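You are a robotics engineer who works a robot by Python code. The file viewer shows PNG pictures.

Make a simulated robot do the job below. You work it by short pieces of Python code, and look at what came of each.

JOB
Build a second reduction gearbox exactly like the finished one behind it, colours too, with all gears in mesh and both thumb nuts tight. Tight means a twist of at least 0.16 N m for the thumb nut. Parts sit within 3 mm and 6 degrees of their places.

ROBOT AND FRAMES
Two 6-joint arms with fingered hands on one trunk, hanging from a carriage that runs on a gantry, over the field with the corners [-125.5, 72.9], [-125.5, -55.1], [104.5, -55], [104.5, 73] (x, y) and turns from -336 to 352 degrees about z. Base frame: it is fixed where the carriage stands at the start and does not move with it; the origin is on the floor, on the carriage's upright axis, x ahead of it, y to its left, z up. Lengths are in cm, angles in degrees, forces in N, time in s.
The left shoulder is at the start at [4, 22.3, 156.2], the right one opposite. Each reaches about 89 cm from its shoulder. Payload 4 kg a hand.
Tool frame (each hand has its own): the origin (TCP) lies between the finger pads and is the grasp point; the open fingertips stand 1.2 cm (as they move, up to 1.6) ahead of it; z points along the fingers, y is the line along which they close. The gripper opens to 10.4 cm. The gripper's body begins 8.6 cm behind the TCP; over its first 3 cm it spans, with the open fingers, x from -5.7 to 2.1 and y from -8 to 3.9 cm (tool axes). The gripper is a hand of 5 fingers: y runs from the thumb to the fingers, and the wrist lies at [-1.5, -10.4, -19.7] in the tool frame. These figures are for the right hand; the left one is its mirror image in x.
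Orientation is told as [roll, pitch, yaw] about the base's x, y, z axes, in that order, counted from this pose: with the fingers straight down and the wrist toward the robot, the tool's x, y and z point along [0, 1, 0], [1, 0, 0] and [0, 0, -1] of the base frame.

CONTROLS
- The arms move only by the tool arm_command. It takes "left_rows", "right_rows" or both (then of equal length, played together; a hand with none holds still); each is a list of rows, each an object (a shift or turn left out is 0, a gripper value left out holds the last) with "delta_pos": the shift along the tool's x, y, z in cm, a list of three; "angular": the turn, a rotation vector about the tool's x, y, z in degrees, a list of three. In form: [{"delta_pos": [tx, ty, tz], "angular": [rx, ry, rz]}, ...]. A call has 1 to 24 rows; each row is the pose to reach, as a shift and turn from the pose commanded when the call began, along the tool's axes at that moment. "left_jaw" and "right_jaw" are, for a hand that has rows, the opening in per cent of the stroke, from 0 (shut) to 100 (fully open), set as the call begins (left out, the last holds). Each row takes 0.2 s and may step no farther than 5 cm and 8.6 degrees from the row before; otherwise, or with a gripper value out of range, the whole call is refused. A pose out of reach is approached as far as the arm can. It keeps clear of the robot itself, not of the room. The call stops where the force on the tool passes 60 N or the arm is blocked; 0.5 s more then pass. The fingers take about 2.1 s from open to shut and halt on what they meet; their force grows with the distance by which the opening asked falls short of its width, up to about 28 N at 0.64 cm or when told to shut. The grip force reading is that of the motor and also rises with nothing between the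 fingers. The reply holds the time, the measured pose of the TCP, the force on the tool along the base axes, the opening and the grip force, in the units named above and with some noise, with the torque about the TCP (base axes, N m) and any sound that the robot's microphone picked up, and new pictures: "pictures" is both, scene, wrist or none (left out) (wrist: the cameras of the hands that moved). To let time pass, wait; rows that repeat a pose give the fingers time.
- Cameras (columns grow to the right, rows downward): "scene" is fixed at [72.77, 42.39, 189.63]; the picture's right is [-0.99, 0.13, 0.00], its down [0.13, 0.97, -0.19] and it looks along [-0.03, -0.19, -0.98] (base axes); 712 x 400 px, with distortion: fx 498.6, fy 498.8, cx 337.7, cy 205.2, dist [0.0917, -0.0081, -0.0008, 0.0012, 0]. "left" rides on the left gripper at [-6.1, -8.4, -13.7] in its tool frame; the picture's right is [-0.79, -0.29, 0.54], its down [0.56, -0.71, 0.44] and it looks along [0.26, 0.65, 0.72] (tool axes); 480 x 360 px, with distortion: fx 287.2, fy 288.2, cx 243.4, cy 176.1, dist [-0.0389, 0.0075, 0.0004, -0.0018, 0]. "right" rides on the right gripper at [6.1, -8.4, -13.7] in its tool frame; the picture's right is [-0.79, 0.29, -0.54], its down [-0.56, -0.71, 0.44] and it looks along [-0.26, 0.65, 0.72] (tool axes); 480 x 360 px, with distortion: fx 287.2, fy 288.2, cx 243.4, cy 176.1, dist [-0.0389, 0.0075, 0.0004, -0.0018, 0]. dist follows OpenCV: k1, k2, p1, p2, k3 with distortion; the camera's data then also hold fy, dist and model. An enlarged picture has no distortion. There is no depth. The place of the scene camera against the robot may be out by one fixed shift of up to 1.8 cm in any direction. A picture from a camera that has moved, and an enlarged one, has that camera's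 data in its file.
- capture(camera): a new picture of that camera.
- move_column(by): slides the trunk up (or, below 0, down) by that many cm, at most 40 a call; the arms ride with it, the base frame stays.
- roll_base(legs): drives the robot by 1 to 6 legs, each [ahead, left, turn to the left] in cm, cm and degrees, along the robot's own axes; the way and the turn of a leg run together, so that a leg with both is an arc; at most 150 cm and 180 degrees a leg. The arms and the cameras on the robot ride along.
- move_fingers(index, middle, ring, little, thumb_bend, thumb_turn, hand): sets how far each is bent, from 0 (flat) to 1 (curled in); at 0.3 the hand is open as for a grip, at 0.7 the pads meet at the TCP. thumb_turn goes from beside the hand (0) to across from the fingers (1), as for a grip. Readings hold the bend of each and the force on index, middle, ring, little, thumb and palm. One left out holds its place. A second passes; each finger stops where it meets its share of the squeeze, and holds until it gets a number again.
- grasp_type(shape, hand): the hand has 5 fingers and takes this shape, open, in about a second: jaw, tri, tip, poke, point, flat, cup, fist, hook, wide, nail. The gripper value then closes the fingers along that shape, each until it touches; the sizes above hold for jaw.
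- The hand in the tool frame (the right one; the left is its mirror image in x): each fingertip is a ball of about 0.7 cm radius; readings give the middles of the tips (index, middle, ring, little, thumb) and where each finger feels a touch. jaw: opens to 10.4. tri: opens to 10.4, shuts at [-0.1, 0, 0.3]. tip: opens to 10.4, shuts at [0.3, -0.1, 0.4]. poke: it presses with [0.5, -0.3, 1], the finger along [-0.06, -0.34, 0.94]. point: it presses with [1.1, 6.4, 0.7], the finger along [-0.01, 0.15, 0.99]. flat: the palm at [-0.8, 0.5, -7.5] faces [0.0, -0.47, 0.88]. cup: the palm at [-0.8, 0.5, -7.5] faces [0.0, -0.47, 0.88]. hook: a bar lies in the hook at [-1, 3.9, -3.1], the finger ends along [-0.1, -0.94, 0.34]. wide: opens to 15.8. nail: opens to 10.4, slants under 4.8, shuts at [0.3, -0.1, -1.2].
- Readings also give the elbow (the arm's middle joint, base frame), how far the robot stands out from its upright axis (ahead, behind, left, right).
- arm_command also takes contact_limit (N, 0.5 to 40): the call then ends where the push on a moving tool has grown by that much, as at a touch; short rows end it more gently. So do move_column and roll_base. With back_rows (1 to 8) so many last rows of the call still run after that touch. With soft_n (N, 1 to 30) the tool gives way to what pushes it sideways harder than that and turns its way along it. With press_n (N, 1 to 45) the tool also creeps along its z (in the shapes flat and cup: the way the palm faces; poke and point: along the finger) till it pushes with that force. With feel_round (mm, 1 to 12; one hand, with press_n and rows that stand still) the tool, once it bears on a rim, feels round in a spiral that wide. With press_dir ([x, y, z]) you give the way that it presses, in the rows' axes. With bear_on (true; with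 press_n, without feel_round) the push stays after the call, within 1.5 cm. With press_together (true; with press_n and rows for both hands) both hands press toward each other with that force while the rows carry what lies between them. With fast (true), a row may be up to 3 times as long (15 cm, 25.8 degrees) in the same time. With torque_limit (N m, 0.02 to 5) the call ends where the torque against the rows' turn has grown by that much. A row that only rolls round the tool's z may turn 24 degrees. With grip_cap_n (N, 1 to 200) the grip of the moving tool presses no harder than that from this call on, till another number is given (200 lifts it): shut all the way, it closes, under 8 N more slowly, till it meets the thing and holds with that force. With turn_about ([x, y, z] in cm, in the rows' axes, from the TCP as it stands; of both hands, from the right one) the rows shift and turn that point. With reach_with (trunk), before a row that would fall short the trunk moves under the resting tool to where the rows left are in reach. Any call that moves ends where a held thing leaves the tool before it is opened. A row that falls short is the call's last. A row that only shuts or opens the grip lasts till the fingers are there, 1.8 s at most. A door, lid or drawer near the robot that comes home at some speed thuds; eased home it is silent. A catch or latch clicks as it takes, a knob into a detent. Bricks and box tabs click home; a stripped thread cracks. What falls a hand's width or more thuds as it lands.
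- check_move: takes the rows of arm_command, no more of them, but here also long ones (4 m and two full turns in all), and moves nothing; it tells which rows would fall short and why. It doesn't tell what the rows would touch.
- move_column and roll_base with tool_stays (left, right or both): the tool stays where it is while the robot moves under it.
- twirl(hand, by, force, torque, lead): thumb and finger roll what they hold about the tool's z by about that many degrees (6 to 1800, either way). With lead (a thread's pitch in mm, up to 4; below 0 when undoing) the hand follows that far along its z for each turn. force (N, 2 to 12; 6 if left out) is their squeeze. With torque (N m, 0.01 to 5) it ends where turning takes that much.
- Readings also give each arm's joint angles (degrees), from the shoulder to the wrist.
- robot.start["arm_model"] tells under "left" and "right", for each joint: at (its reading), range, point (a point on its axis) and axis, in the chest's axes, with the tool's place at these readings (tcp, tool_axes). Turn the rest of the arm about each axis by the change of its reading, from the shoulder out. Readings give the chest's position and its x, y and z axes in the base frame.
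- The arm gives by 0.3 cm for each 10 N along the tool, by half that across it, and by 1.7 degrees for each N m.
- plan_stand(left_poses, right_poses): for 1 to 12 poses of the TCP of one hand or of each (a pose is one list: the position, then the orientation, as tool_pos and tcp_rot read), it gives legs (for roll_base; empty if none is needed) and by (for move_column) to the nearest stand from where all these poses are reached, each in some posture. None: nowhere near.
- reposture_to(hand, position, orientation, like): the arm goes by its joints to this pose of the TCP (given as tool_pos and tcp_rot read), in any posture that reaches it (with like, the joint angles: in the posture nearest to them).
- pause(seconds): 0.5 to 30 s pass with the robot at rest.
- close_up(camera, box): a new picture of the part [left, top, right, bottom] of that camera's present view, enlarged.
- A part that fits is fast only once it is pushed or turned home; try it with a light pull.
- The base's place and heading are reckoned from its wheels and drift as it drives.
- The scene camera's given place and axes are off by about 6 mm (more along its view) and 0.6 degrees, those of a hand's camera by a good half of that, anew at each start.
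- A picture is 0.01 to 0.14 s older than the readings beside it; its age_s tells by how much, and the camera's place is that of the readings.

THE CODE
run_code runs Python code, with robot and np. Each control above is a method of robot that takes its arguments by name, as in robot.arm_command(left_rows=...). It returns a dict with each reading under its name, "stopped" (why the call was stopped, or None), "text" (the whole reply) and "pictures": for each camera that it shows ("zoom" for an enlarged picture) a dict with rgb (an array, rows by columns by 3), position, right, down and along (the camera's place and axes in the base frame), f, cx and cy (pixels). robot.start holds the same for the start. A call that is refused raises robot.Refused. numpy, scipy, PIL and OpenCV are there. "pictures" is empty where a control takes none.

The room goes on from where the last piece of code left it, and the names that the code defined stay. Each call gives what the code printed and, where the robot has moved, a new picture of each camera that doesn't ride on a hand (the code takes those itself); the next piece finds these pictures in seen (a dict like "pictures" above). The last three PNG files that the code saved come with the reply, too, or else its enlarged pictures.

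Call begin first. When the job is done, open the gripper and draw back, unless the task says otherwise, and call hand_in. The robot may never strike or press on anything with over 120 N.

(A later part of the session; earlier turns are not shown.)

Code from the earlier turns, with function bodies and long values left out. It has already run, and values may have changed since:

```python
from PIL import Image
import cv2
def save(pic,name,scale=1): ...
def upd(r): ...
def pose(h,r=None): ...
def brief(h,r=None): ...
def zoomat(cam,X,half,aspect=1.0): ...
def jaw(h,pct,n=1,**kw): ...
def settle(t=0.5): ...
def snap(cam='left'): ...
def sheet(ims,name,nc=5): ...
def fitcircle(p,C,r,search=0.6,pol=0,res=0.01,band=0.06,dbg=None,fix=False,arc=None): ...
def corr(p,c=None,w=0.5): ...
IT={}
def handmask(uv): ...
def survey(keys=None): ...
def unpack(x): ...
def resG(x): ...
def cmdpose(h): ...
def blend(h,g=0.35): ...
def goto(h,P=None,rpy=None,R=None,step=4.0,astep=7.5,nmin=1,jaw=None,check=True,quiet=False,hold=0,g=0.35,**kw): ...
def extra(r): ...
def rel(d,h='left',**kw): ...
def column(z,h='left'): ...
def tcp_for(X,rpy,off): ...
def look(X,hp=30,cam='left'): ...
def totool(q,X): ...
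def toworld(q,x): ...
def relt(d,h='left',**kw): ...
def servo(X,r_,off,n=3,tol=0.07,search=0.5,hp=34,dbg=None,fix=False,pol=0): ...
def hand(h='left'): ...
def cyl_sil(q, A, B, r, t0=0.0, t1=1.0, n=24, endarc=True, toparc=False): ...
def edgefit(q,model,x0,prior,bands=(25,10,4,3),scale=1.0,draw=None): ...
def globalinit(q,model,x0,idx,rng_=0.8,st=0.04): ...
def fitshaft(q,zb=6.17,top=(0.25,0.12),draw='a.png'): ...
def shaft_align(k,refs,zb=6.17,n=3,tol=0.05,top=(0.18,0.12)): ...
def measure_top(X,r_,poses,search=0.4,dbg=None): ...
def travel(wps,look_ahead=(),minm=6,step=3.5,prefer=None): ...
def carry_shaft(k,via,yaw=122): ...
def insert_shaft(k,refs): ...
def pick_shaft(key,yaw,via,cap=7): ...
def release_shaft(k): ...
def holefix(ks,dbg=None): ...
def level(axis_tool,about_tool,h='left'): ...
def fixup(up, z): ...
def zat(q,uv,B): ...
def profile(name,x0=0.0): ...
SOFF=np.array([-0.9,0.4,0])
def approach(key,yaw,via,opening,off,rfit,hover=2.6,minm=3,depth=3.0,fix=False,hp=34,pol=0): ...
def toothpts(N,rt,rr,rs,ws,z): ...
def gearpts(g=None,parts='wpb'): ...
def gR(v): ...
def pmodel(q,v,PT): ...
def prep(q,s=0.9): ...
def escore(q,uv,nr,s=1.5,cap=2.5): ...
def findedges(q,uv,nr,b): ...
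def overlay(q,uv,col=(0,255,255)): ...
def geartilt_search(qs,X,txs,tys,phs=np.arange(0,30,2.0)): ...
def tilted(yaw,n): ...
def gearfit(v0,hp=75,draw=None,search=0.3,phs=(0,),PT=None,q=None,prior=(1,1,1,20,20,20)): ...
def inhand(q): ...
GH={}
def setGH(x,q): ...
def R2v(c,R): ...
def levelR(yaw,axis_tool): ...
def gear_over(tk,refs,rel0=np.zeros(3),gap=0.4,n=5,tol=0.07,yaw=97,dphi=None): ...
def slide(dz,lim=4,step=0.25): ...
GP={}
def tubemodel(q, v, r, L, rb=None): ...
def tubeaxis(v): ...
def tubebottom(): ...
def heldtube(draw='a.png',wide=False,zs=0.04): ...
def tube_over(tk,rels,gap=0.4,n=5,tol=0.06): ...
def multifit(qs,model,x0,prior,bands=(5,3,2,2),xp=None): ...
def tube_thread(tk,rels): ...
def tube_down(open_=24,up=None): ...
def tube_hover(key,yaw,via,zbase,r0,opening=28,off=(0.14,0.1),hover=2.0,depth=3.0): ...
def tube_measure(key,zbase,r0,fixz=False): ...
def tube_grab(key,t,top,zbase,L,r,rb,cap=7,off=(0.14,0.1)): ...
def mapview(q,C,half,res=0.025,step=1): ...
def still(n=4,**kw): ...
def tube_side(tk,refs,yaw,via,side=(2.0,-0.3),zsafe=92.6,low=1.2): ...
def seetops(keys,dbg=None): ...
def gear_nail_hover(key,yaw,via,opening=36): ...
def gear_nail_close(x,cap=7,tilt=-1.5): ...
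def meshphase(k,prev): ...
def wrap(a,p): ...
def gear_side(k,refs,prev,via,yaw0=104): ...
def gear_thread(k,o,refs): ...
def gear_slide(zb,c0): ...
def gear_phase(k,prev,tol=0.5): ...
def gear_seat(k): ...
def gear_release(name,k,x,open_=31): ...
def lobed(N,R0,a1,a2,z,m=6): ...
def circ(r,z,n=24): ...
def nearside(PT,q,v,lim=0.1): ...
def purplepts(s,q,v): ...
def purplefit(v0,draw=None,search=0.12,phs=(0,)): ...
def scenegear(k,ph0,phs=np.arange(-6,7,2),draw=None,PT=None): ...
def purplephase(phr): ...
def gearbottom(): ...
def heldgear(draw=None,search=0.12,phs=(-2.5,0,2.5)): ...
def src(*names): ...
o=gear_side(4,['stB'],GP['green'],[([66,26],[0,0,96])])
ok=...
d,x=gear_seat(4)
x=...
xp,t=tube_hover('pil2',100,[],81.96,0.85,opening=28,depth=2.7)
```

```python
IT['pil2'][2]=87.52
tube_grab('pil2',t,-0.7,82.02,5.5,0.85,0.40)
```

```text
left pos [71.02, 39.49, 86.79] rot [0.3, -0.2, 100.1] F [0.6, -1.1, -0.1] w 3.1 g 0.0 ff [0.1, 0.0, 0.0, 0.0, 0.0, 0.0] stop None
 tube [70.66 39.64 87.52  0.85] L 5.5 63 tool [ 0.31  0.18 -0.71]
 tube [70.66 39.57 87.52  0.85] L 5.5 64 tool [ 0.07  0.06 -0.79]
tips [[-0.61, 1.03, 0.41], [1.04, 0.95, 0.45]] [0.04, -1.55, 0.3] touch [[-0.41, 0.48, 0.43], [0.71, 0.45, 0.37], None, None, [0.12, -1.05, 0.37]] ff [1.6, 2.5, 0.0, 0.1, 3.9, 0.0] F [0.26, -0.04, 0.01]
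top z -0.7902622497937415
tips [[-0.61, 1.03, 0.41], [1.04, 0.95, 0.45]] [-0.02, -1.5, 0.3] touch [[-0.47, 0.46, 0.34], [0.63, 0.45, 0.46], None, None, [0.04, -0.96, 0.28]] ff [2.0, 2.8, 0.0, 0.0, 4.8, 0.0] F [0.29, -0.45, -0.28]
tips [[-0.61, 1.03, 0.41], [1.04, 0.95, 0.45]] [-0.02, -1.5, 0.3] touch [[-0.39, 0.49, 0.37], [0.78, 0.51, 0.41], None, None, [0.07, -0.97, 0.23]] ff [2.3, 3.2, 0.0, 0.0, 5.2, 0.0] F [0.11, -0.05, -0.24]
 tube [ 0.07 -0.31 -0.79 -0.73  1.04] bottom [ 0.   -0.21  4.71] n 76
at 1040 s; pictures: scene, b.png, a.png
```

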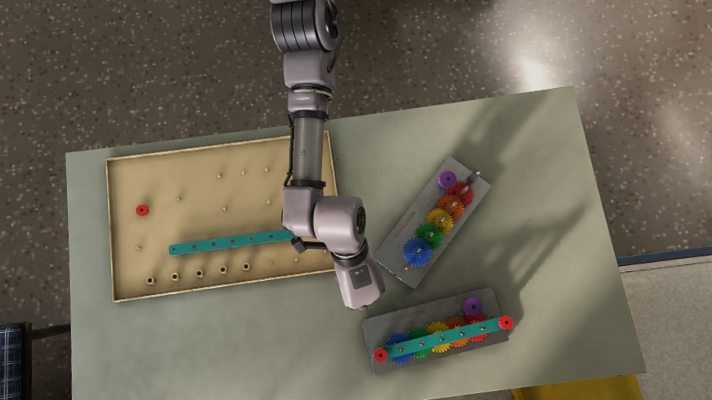

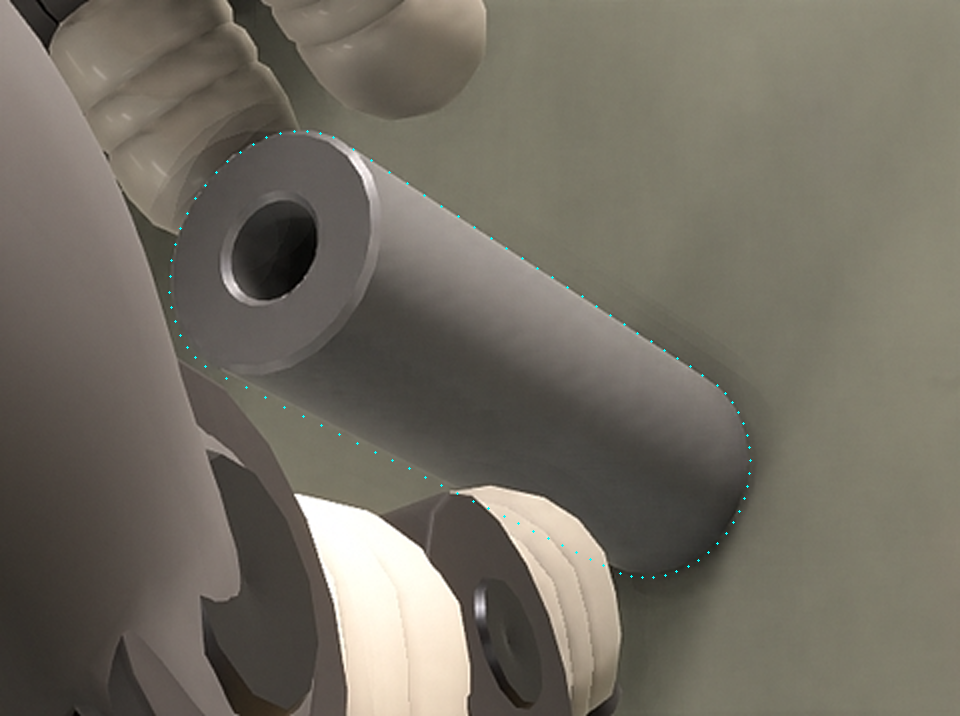

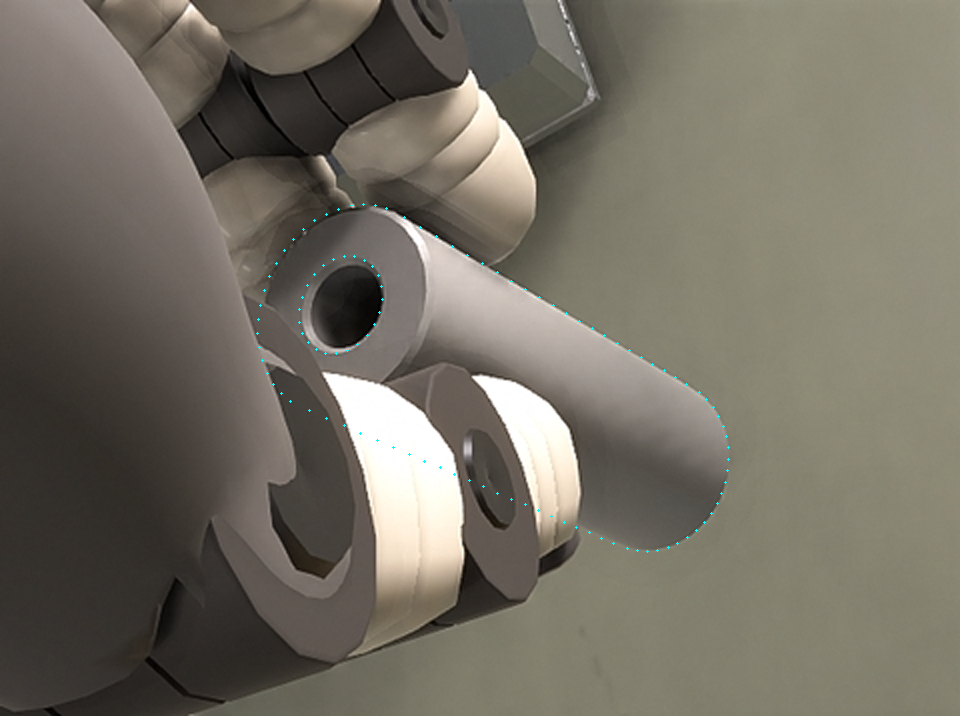

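```python
rel([0,0,97.4-pose('left')[0][2]],step=1.5,quiet=True)
rels=tube_side('stB',['t0','t1','t2','t3','t4'],108,[([65,38],[0,0,104])],side=(1.8,-0.3));print(rels);save(snap(),'b.png',2)
```

```text
left pos [57.6, 36.32, 96.63] rot [0.7, 1.1, 107.8] F [-0.2, -0.5, -0.6] w 0.94 g 7.0 ff [2.2, 3.2, 0.0, 0.0, 5.2, 0.1] stop None
tips [[-0.61, 1.03, 0.41], [1.04, 0.95, 0.45]] [-0.02, -1.5, 0.3] touch [[-0.43, 0.47, 0.39], [0.69, 0.55, 0.41], None, None, [0.11, -0.99, 0.25]] ff [2.4, 3.7, 0.1, 0.0, 5.7, 0.1] F [-0.38, 0.18, -0.57]
Traceback (most recent call last):
  File "code89", line 9, in tube_side
    settle();hand();dbg=[];o=seetops([tk]+refs,dbg);sheet(dbg,'c.png');heldtube('a.png',True)
                             ~~~~~~~^^^^^^^^^^^^^^^
  File "code90", line 5, in seetops
    X=IT[k];q=look(X);W,rr,inl=fitcircle(q,X,{'stA':0.19,'stB':0.19,'pin':0.295}.get(k,0.273),search=0.4,fix=True,dbg=dbg)
              ~~~~^^^
  File "code36", line 45, in look
    p=corr(snap());z=zoombox(cam,p,X,hp);return corr(z)
                                                ~~~~^^^
  File "code26", line 7, in corr
    if p.get('cal') or 'tcp' not in p: return p
       ^^^^^
AttributeError: 'NoneType' object has no attribute 'get'
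at 1044 s; pictures: scene, 2691_zoom.png
```

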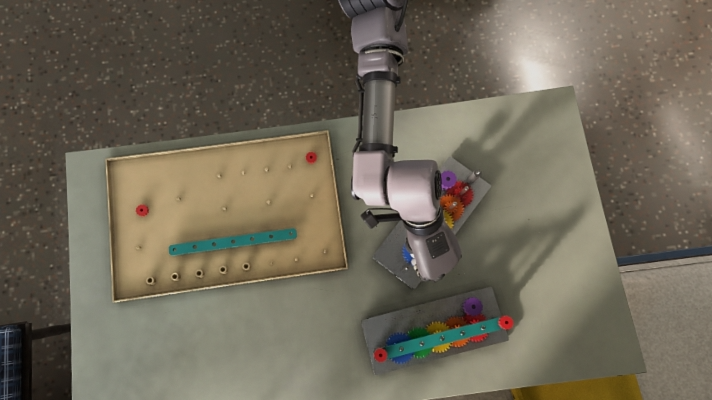

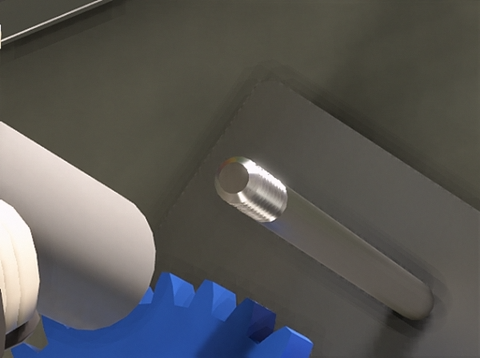

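```python
def seetops(keys,dbg=None):
    o={}
    for k in keys:
        X=IT[k]
        try: q=look(X)
        except AttributeError: continue
        W,rr,inl=fitcircle(q,X,{'stA':0.19,'stB':0.19,'pin':0.295}.get(k,0.273),search=0.4,fix=True,dbg=dbg)
        if inl>0.52: o[k]=W-X
    print(' tops',{k:v[:2].round(2).tolist() for k,v in o.items()});return o
dbg=[];o=seetops(['stB','t1','t2','t3','t4'],dbg);sheet(dbg,'c.png');heldtube('a.png',True);save(snap(),'b.png',2)
```

```text
tops {'stB': [-0.04, 0.04], 't3': [0.02, -0.07], 't4': [0.13, -0.05]}
 tube [ 0.04 -0.35 -0.79  0.36  1.51] bottom [ 0.07 -0.2   4.71] n 87
at 1044 s; pictures: c.png, a.png, b.png
```

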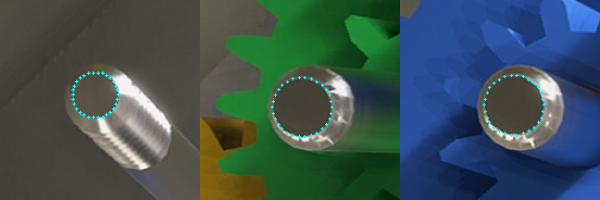

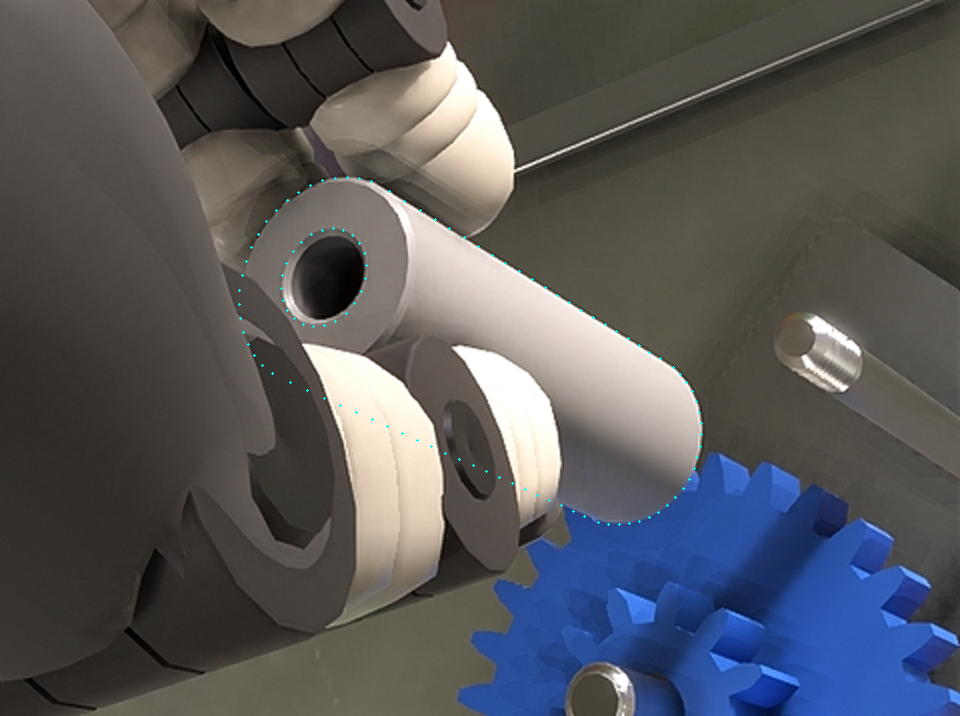

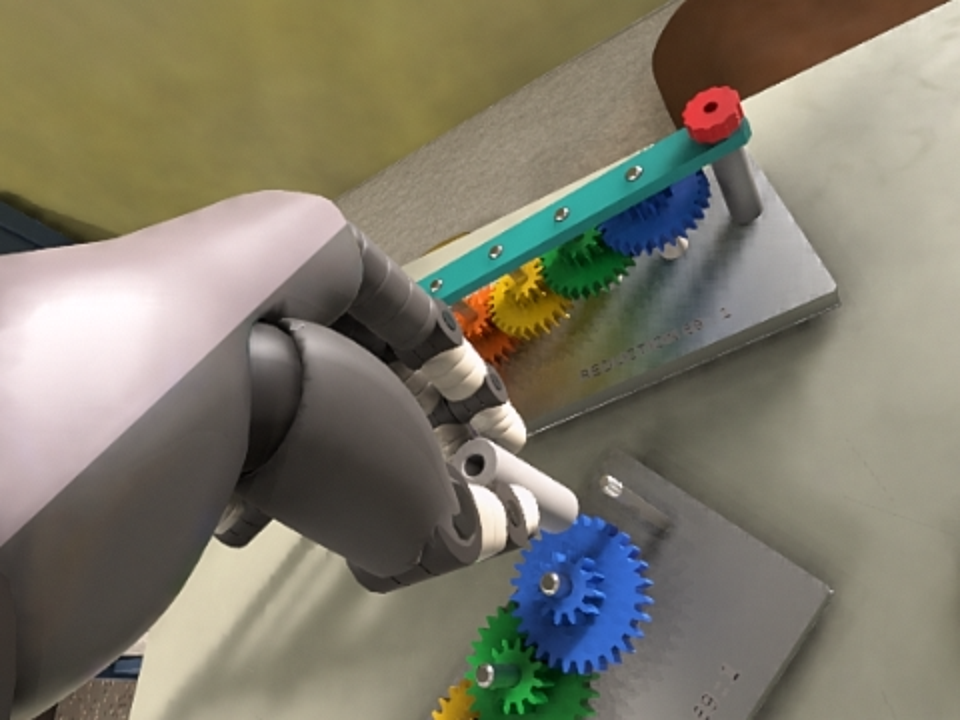

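```python
rels={k:o['stB']-o[k] for k in ('t3','t4')}
ok=tube_thread('stB',rels);print(ok)
```

```text
tube [ 0.03 -0.35 -0.79  0.37  1.5 ] bottom [ 0.07 -0.2   4.71] n 84
 tops {'t3': [0.02, -0.07], 't4': [0.13, -0.05]}
 err [ 1.61  0.93 -0.53] tilt 1.2
 tube [ 0.04 -0.35 -0.79  0.36  1.55] bottom [ 0.07 -0.2   4.71] n 82
 tops {'t3': [0.07, -0.19], 't4': [0.18, -0.17]}
 err [-0.03  0.14 -0.53] tilt 1.1
 tube [ 0.03 -0.35 -0.79  0.43  1.56] bottom [ 0.07 -0.2   4.71] n 81
 tops {'t4': [0.11, -0.08]}
 err [ 0.02 -0.15 -0.04] tilt 1.3
 tube [ 0.03 -0.35 -0.79  0.39  1.56] bottom [ 0.07 -0.2   4.71] n 85
 tops {'t4': [0.06, -0.06]}
 err [ 0.06 -0.06  0.03] tilt 1.2
 tube [ 0.05 -0.34 -0.79  0.14  1.43] bottom [ 0.06 -0.2   4.71] n 84
 tops {'t3': [0.04, -0.11], 't4': [0.16, -0.09]}
 err [0.09 0.13 0.04] tilt 0.9
left pos [59.41, 37.31, 94.99] rot [0.7, 1.1, 107.8] F [-1.0, 0.0, 0.4] w 0.95 g 7.1 ff [2.3, 3.5, 0.1, 0.0, 5.4, 0.1] stop None
tips [[-0.61, 1.03, 0.41], [1.04, 0.95, 0.45]] [-0.02, -1.5, 0.3] touch [[-0.42, 0.53, 0.41], [0.77, 0.52, 0.4], None, None, [0.04, -0.99, 0.34]] ff [2.3, 3.5, 0.1, 0.0, 5.4, 0.0] F [-0.19, -0.12, -0.11]
 tube [ 0.04 -0.33 -0.79  1.07  1.15] bottom [ 0.14 -0.22  4.71] n 75
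depth [ 0.05  0.09 -0.8 ]
True
at 1053 s; pictures: scene, a.png, b.png
```

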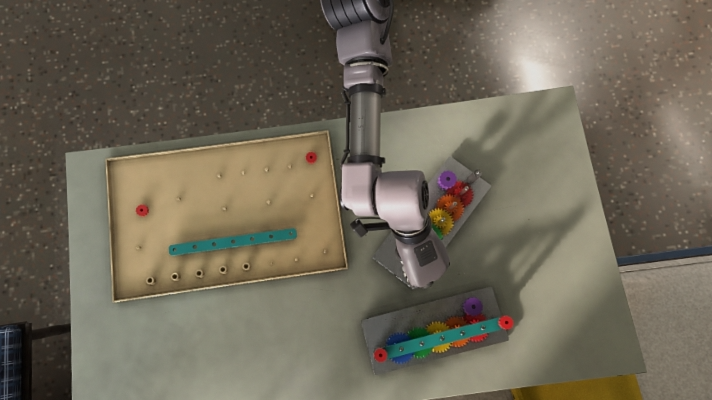

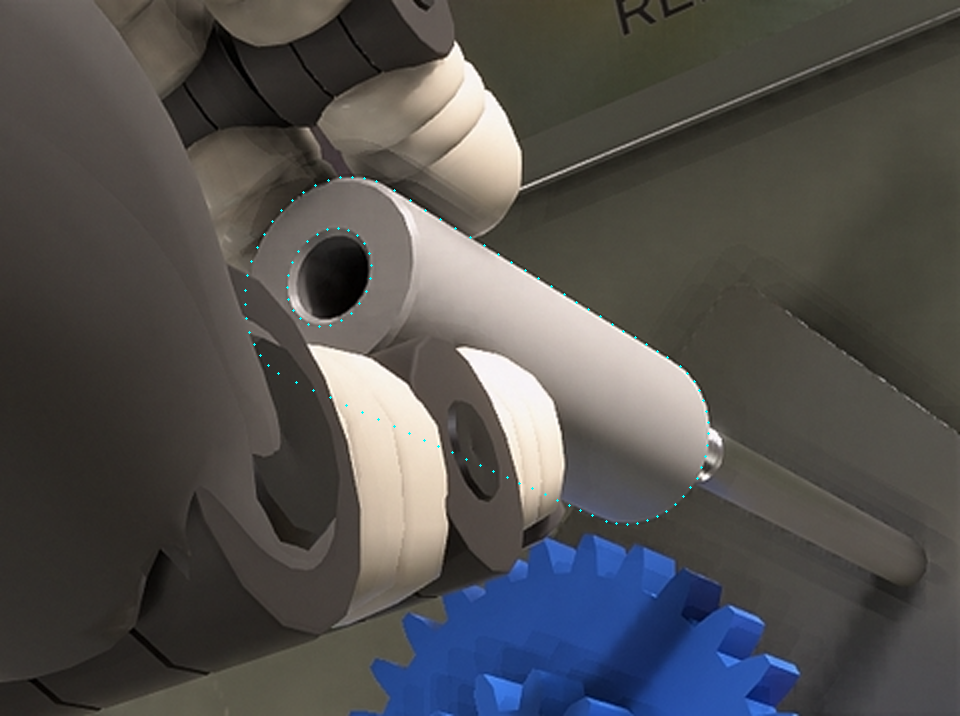

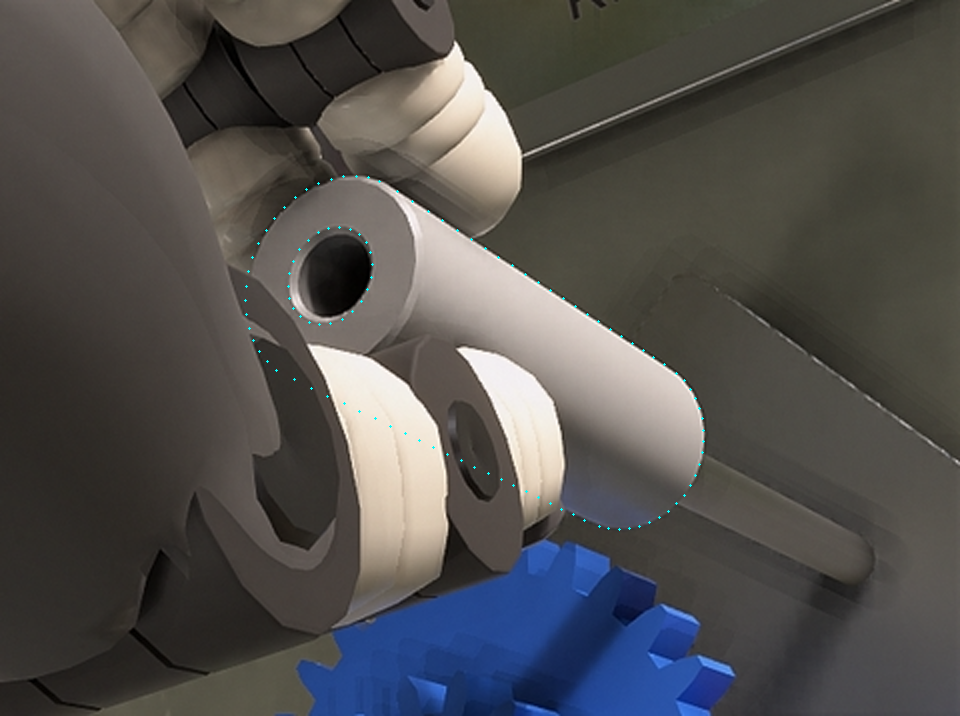

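```python
rel([-0.05,-0.08,0],quiet=True)
r=slide(pose('left')[0][2]-89.4,lim=3.5);print(toworld(corr(snap()),tubebottom()));save(snap(),'a.png',2)
if pose('left')[0][2]<90:
    r=jaw('left',22);extra(r);settle();hand();r=rel([0,0,95-pose('left')[0][2]],step=0.8,contact_limit=5);settle()
    goto('left',[56,31,96],[0,0,108],quiet=True);settle();save(snap(),'b.png',2)
```

```text
left pos [59.15, 37.13, 89.34] rot [0.7, 1.1, 107.8] F [-0.4, 0.8, -0.3] w 0.97 g 4.7 ff [2.2, 2.5, 0.1, 0.0, 3.9, 0.1] stop None
tips [[-0.61, 1.03, 0.41], [1.04, 0.95, 0.45]] [0.18, -1.65, 0.33] touch [[-0.35, 0.47, 0.44], [0.66, 0.5, 0.34], None, None, [0.09, -0.98, 0.27]] ff [1.8, 3.1, 0.1, 0.0, 4.1, 0.0] F [-0.06, -0.17, -0.25]
[59.1  36.74 84.67]
tips [[-0.65, 1.91, 0.35], [1.02, 1.82, 0.48]] [0.08, -2.06, 0.26] touch None ff [0.1, 0.1, 0.0, 0.1, 0.1, 0.1] F [-0.28, -0.17, 0.08]
left pos [59.31, 37.1, 95.21] rot [0.7, 1.0, 107.8] F [-0.5, -0.2, 0.3] w 2.12 g 0.1 ff [0.0, 0.1, 0.0, 0.1, 0.0, 0.0] stop None
at 1065 s; pictures: scene, a.png, b.png
```

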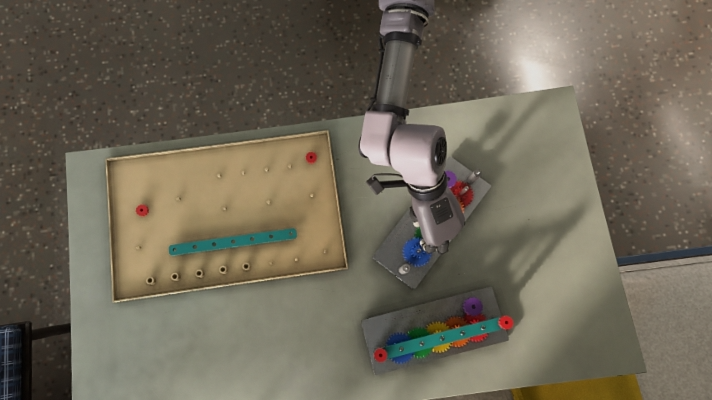

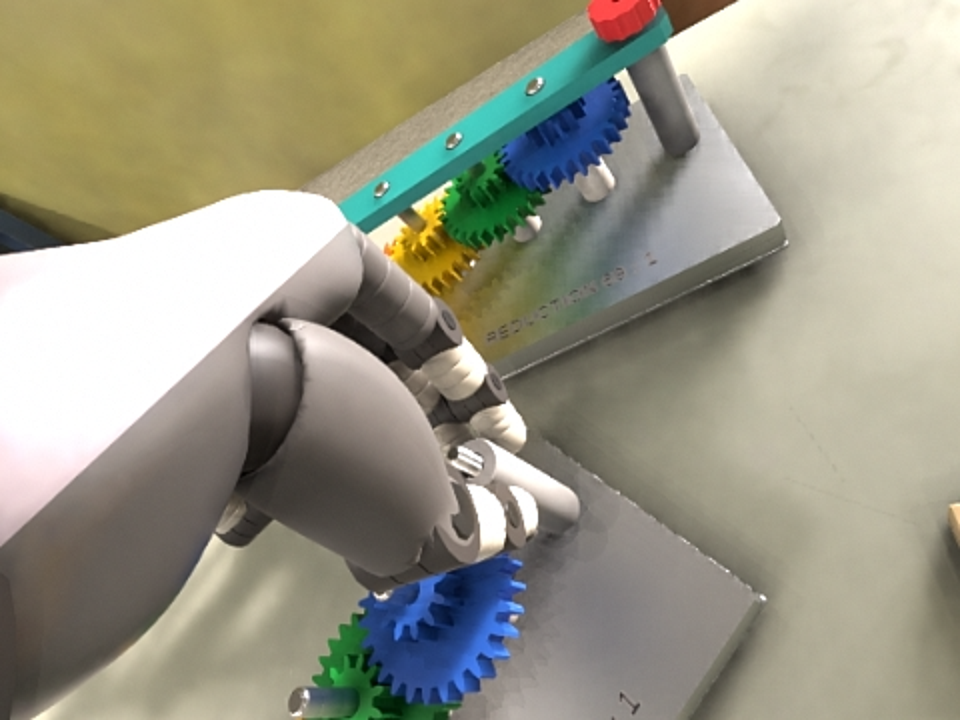

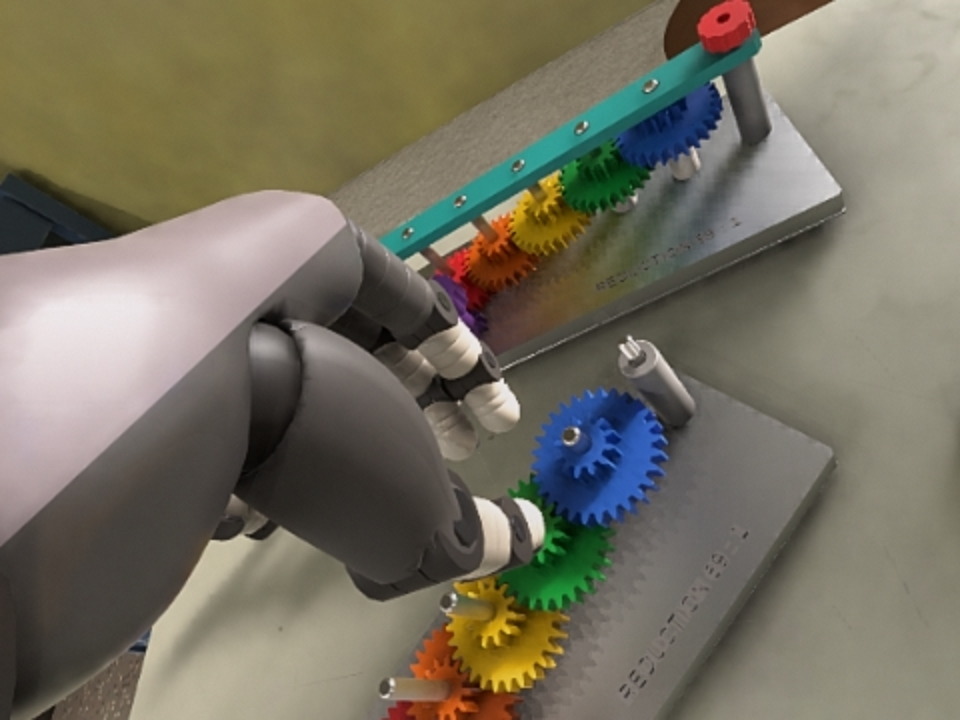

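```python
jaw('left',36)
P=tcp_for(IT['b3'],[0,0,90],[0.1,0,3.0])
travel([([70,26,96],[0,0,98]),([88,26,93],[0,0,90]),(P,[0,0,90])],[(P-[0,0,3.6],[0,0,90]),(P+[0,0,8],[0,0,90])]);settle()
z=zoomat('scene',np.r_[50.4,28.3,87]+SOFF,12,1.3);save(z,'a.png',1)
save(snap(),'b.png',2);QB=look(IT['b3']+[6,0,0],110);save(QB,'c.png',2)
```

```text
left pos [94.14, 26.12, 86.89] rot [0.2, 0.0, 90.1] F [0.3, -1.3, -0.5] w 3.57 g 0.1 ff [0.1, 0.0, 0.1, 0.0, 0.1, 0.0] stop None
at 1071 s; pictures: scene, a.png, b.png, c.png
```

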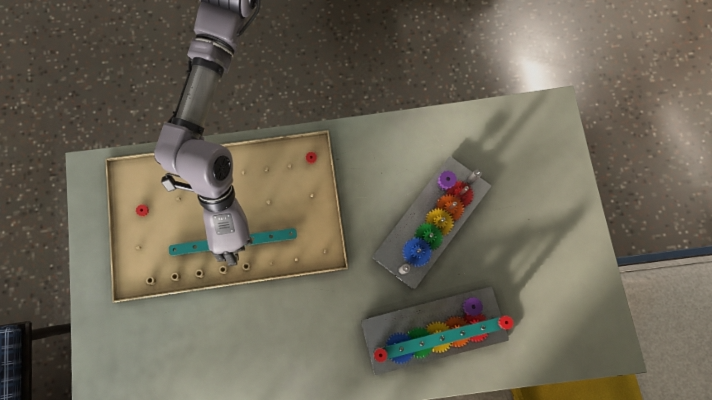

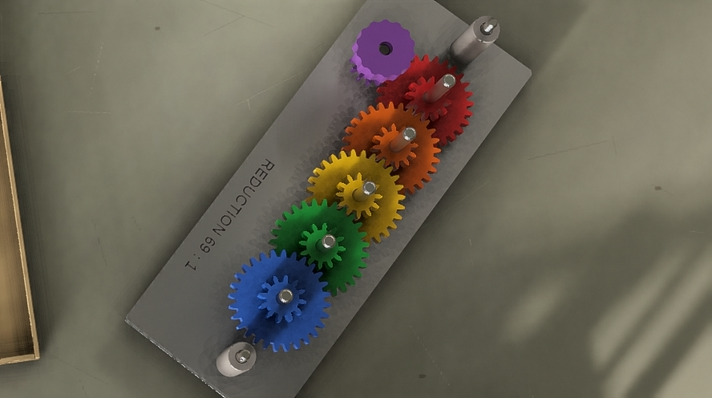

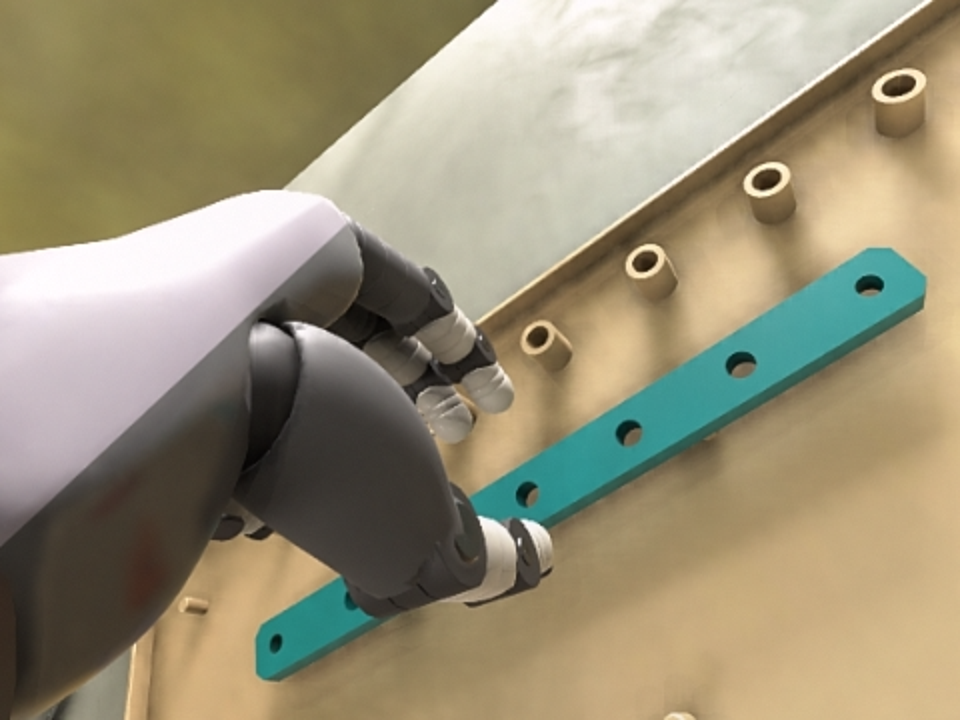

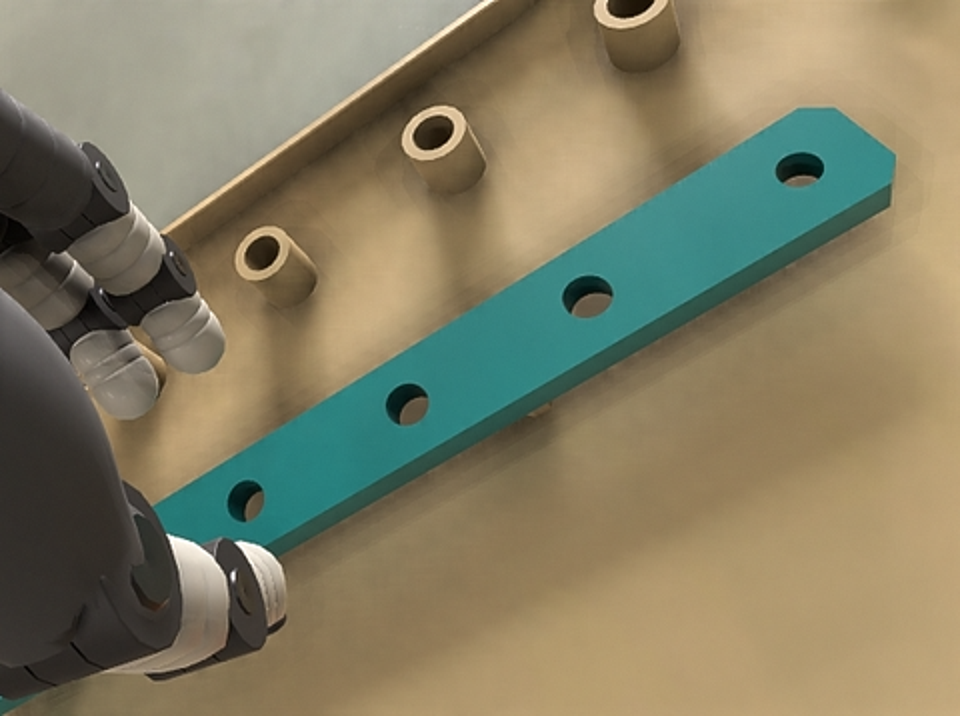

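```python
def line(a,b,n):
    a=np.array(a,float);b=np.array(b,float);t=np.linspace(0.04,0.96,n)[:,None];d=(b-a)/np.linalg.norm(b-a);return a+t*(b-a),np.tile(d,(n,1))
def bridgepts(s):
    hs,p,w,Le,t,rs,rh=s;P=[]
    for x_,r_ in [(-hs,rs),(hs,rs)]+[(k*p,rh) for k in range(-2,3)]:
        c=circ(r_,0,16);P.append((c[0]+[x_,0,0],c[1]))
    P+=[line([-Le+.5,w/2,0],[Le-.5,w/2,0],50),line([-Le+.5,-w/2,0],[Le-.5,-w/2,0],50),line([-Le+.5,-w/2,-t],[Le-.5,-w/2,-t],50)]
    P+=[line([Le,-w/2+.5,0],[Le,w/2-.5,0],5),line([-Le,-w/2+.5,0],[-Le,w/2-.5,0],5)]
    return np.vstack([a for a,b in P]),np.vstack([b for a,b in P])
BS=np.array([12.3,4.02,2.2,13.5,0.8,0.37,0.46])
def bviews(v):
    R=gR(v);qs=[look(v[:3]+R[:,0]*d,hp) for d,hp in ((10,60),(3,55),(-11.5,40))]
    for q in qs[1:]:
        for k in ('position','right','down','along','tcp','Rt'): pass
    return qs
v0=np.r_[IT['b3'],0,0,-0.1];qs=bviews(v0)
print([ (np.round(q['position'],3), np.round(q['along'],4)) for q in qs])
c=[(sum(escore(q,*pmodel(q,v0+[a,b,0,0,0,0],bridgepts(BS))) for q in qs),a,b) for a in np.arange(-.3,.31,.1) for b in np.arange(-.3,.31,.1)];s_,a,b=max(c);print(a,b)
x,n=multifit(qs,lambda q,v:pmodel(q,v[:6],bridgepts(v[6:])),np.r_[v0+[a,b,0,0,0,0],BS],[1,1,0.002,3,3,5,.3,.1,.3,.5,.3,.1,.1],bands=(9,6,4,3,2,2));print(x,n)
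Image.fromarray(np.vstack([overlay(q,pmodel(q,x[:6],bridgepts(x[6:]))[0])[:700] for q in qs])).save('a.png')
```

```text
[(array([100.41,  17.15, 100.62]), array([-0.25,  0.65, -0.71])), (array([100.41,  17.15, 100.62]), array([-0.25,  0.65, -0.71])), (array([100.41,  17.15, 100.62]), array([-0.25,  0.65, -0.71]))]
5.551115123125783e-17 0.10000000000000003
[93.91 26.15 83.82 -0.06  0.07 -0.13 12.28  4.03  2.19 13.47  0.79  0.36  0.45] 245
at 1071 s; pictures: none, as the robot has not moved
```

View a.png

```text
The path a.png is not an absolute path, it should start with `/`. Maybe you meant /a.png?
```

```python
BS=x[6:].copy();PTB=bridgepts(BS);xb=x[:6].copy()
def bsheet(qs,v,name,extra_=None):
    Is=[overlay(q,pmodel(q,v,PTB)[0],(255,255,0)) for q in qs]
    Is=[cv2.resize(I,(640,480),interpolation=cv2.INTER_AREA) for I in Is]
    Image.fromarray(np.hstack(Is)).save(name)
bsheet(qs,xb,'b.png');print(totool(qs[0],xb[:3]))
```

```text
[0.27 0.04 3.04]
at 1071 s; pictures: b.png
```

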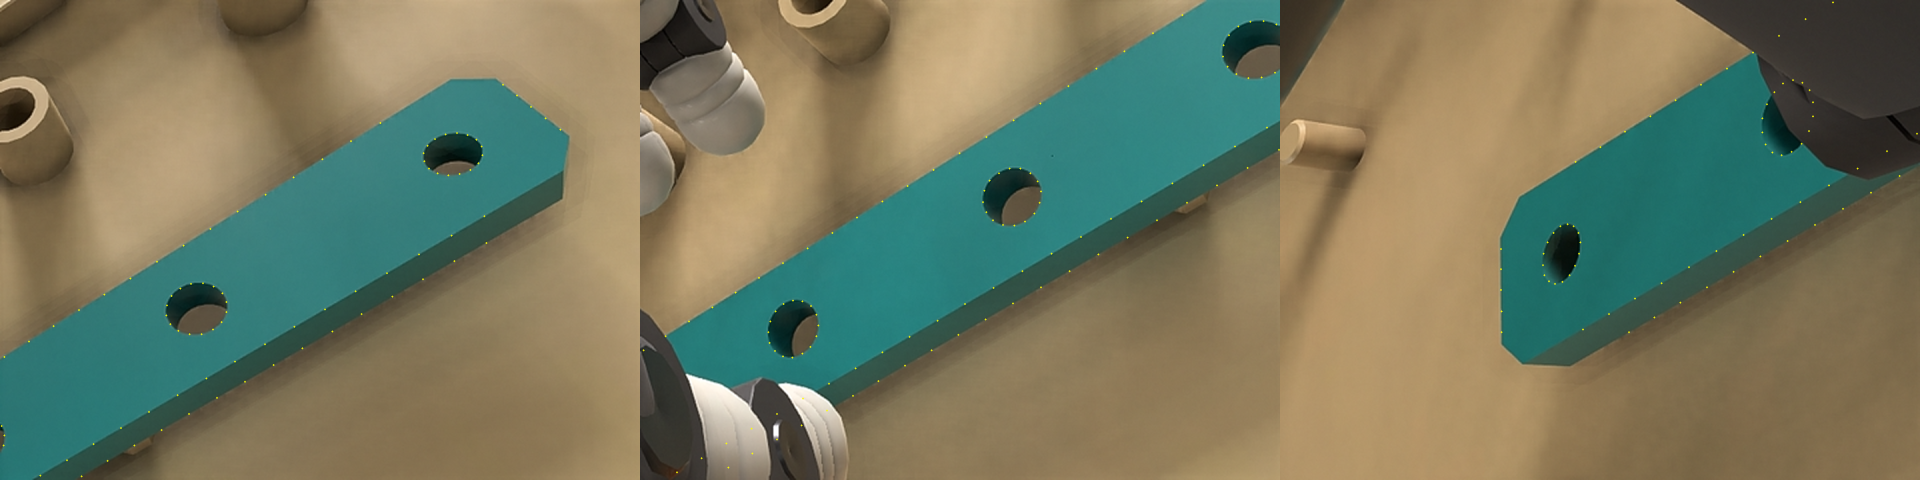

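```python
BH={}
def bridgefit(v0,draw='a.png',search=0.2,pz=1):
    v0=np.array(v0,float);R=gR(v0);qs=[]
    for d,hp in ((10.2,62),(4.0,58),(-11.8,36)):
        try: qs.append(look(v0[:3]+R[:,0]*d,hp))
        except AttributeError: pass
    g=np.arange(-search,search+.01,0.1);c=[]
    base=[]
    for q in qs:
        uv,nr=pmodel(q,v0,PTB);J=[(pmodel(q,v0+np.eye(6)[i]*s_,PTB)[0]-uv)/s_ for i,s_ in ((0,.1),(1,.1),(3,1),(4,1),(5,1))];base.append((uv,nr,J))
    ty=np.array([-R[1,0],R[0,0]])
    for a in g:
        for b in g:
            for yw in (-1,-.5,0,.5,1):
                for pt in (-2,-1,0,1,2):
                    d=np.array([a,b,pt*ty[0],pt*ty[1],yw]);c.append((sum(escore(q,uv+sum(d[i]*J[i] for i in range(5)),nr,s=2.5) for q,(uv,nr,J) in zip(qs,base)),*d))
    c.sort(reverse=True)
    rs=[multifit(qs,lambda q,v:pmodel(q,v,PTB),v0+[d[1],d[2],0,d[3],d[4],d[5]],[1,1,pz,20,20,20],bands=(12,8,5,3,2,2)) for d in c[:3]]
    x,n=max(rs,key=lambda a:a[1]);q=qs[0]
    if draw: bsheet(qs,x,draw)
    Rb=gR(x);print(' bridge',x,'n',n,'tool c',totool(q,x[:3]),'pitch %.2f roll %.2f'%(np.degrees(Rb[2,0]),np.degrees(Rb[2,1])));return x,n,qs
def heldbridge(draw='a.png',search=0.1):
    q0=corr(snap());x,n,qs=bridgefit(R2v(toworld(q0,BH['c']),q0['Rt']@BH['R']),draw,search);q=qs[0]
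    if n<110: raise RuntimeError('poor bridge fit')
    BH['c']=totool(q,x[:3]);BH['R']=q['Rt'].T@gR(x);return x,qs
t=totool(qs[0],xb[:3]);relt([t[0]-0.1,t[1]+0.1,t[2]-0.6],step=0.6,contact_limit=3);settle();hand()
xb,n,qs=bridgefit(xb);t=totool(qs[0],xb[:3])
relt([t[0]-0.1,t[1]+0.1,t[2]+0.05],step=0.2,contact_limit=3);settle();hand();xb,n,qs=bridgefit(xb);save(snap(),'b.png',2)
```

```text
left pos [93.98, 26.08, 84.39] rot [0.1, 0.0, 90.1] F [0.5, -0.7, 0.8] w 3.57 g 0.1 ff [0.0, 0.0, 0.1, 0.0, 0.0, 0.0] stop None
tips [[-0.87, 2.65, 0.37], [0.98, 2.41, 0.43]] [0.02, -2.7, 0.25] touch None ff [0.0, 0.0, 0.1, 0.0, 0.0, 0.0] F [-0.43, -0.3, 0.14]
 bridge [93.9  25.99 83.8  -0.13  0.11 -0.07] n 244 tool c [ 0.06 -0.08  0.57] pitch -0.11 roll -0.13
left pos [93.88, 26.14, 83.92] rot [0.1, 0.0, 90.1] F [0.0, -1.1, 0.1] w 3.57 g 0.2 ff [0.1, 0.0, 0.0, 0.0, 0.0, 0.1] stop None
tips [[-0.87, 2.65, 0.37], [0.98, 2.41, 0.43]] [0.02, -2.7, 0.25] touch None ff [0.0, 0.1, 0.0, 0.0, 0.0, 0.1] F [-0.03, -0.03, -0.27]
 bridge [93.91 26.07 83.92 -0.1   0.07 -0.14] n 245 tool c [ 0.04 -0.12 -0.02] pitch -0.07 roll -0.10
at 1075 s; pictures: scene, a.png, b.png
```

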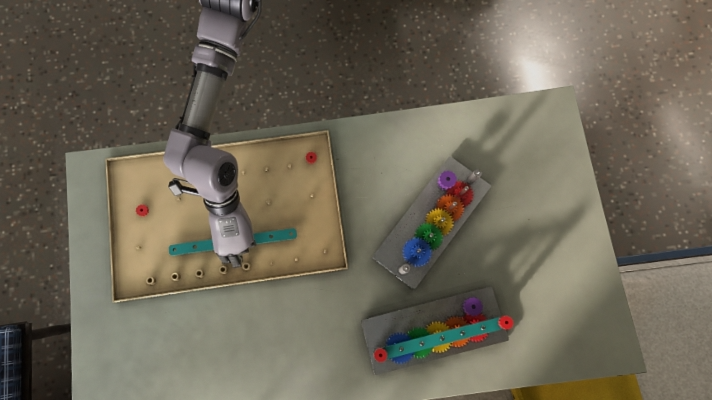

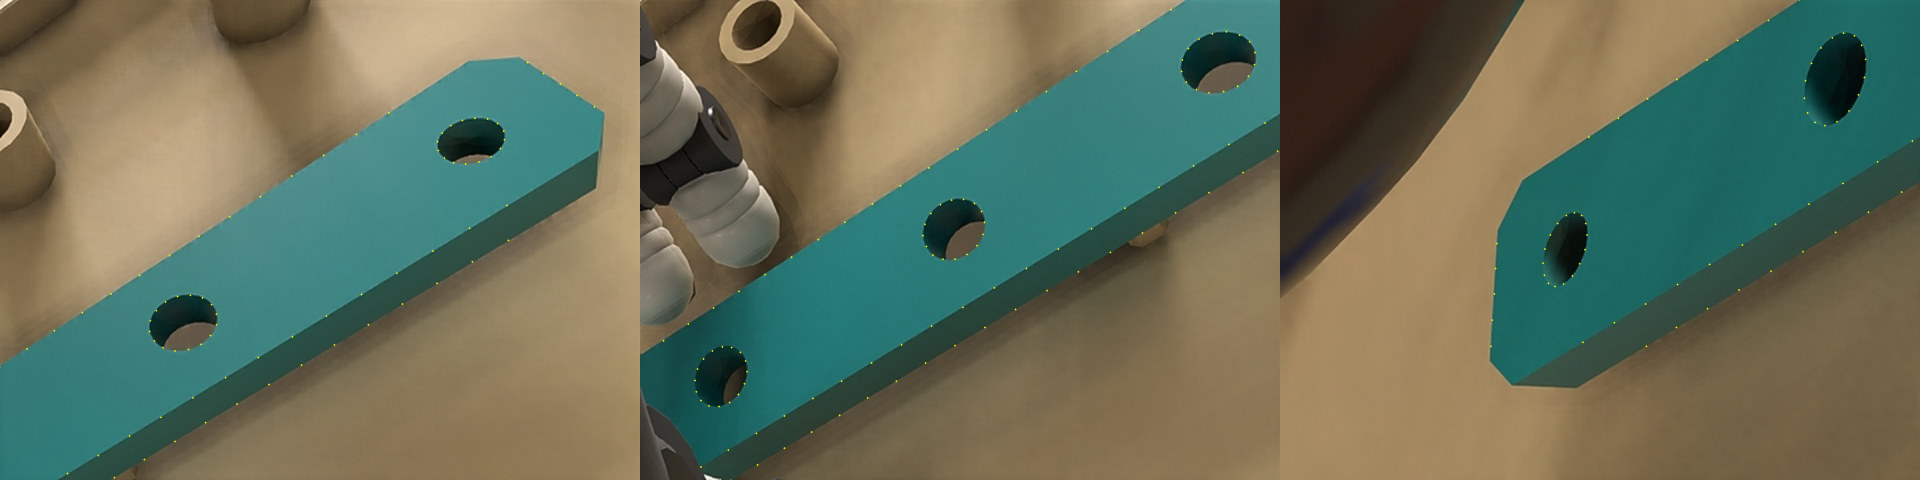

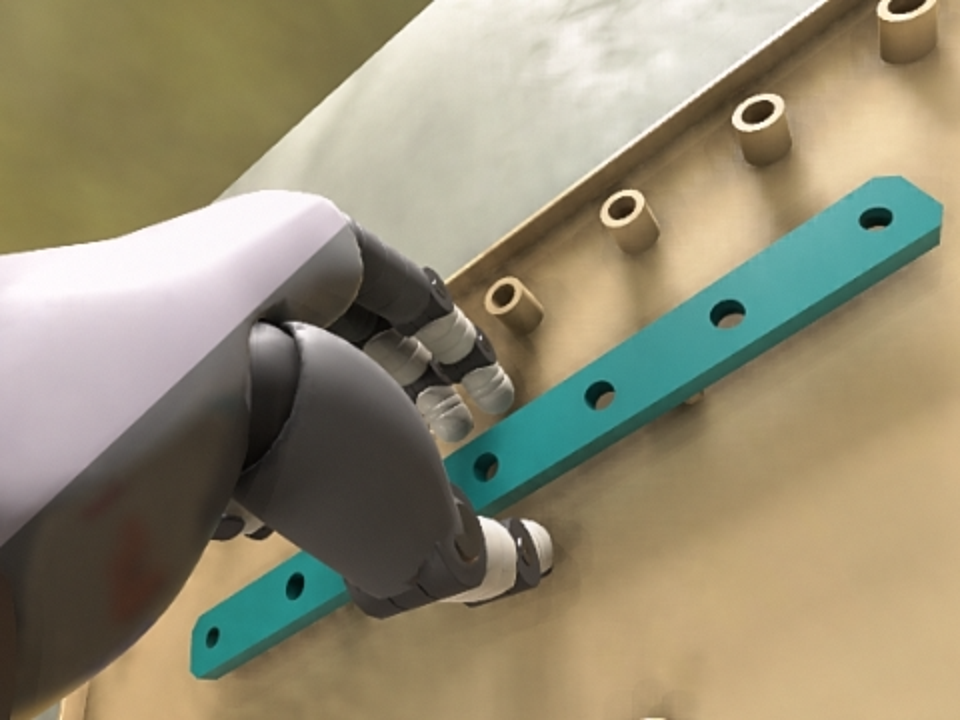

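```python
jaw('left',0,grip_cap_n=12);settle(1);hand();brief('left')
xb,n,qs=bridgefit(xb,None);q=qs[0];BH['c']=totool(q,xb[:3]);BH['R']=q['Rt'].T@gR(xb)
rel([0,0,0.8],step=0.2);settle(2);hand();xb,qs=heldbridge(search=0.2);save(snap(),'b.png',2)
```

```text
tips [[-0.6, 1.59, 0.47], [0.98, 1.59, 0.45]] [0.09, -1.66, 0.29] touch [[-0.67, 1.02, 0.42], [1.0, 1.0, 0.36], None, None, [0.11, -1.11, 0.27]] ff [8.4, 4.9, 0.0, 0.0, 13.1, 0.0] F [-0.17, -0.12, 0.43]
left pos [93.88, 26.15, 83.93] rot [0.1, 0.0, 90.1] F [-0.17, -0.12, 0.43] w 1.45 g 12.2 ff [8.4, 4.9, 0.0, 0.0, 13.1, 0.0] stop None
 bridge [93.87 26.13 83.93 -1.26  0.11 -1.35] n 239 tool c [ 0.07 -0.08 -0.02] pitch -0.08 roll -1.26
left pos [93.99, 26.16, 84.53] rot [0.1, 0.0, 90.1] F [0.0, -0.8, -1.3] w 1.44 g 11.8 ff [8.2, 5.0, 0.1, 0.0, 13.2, 0.1] stop None
tips [[-0.6, 1.59, 0.47], [0.98, 1.59, 0.45]] [0.08, -1.54, 0.27] touch [[-0.74, 1.08, 0.49], [1.04, 1.22, 0.39], None, None, [-0.02, -1.09, 0.32]] ff [8.7, 4.3, 0.0, 0.1, 12.8, 0.0] F [-0.12, 0.0, -0.27]
 bridge [94.03 26.08 84.53 -1.06  1.69  0.24] n 241 tool c [ 0.01 -0.1  -0.01] pitch -1.69 roll -1.05
at 1080 s; pictures: scene, a.png, b.png
```

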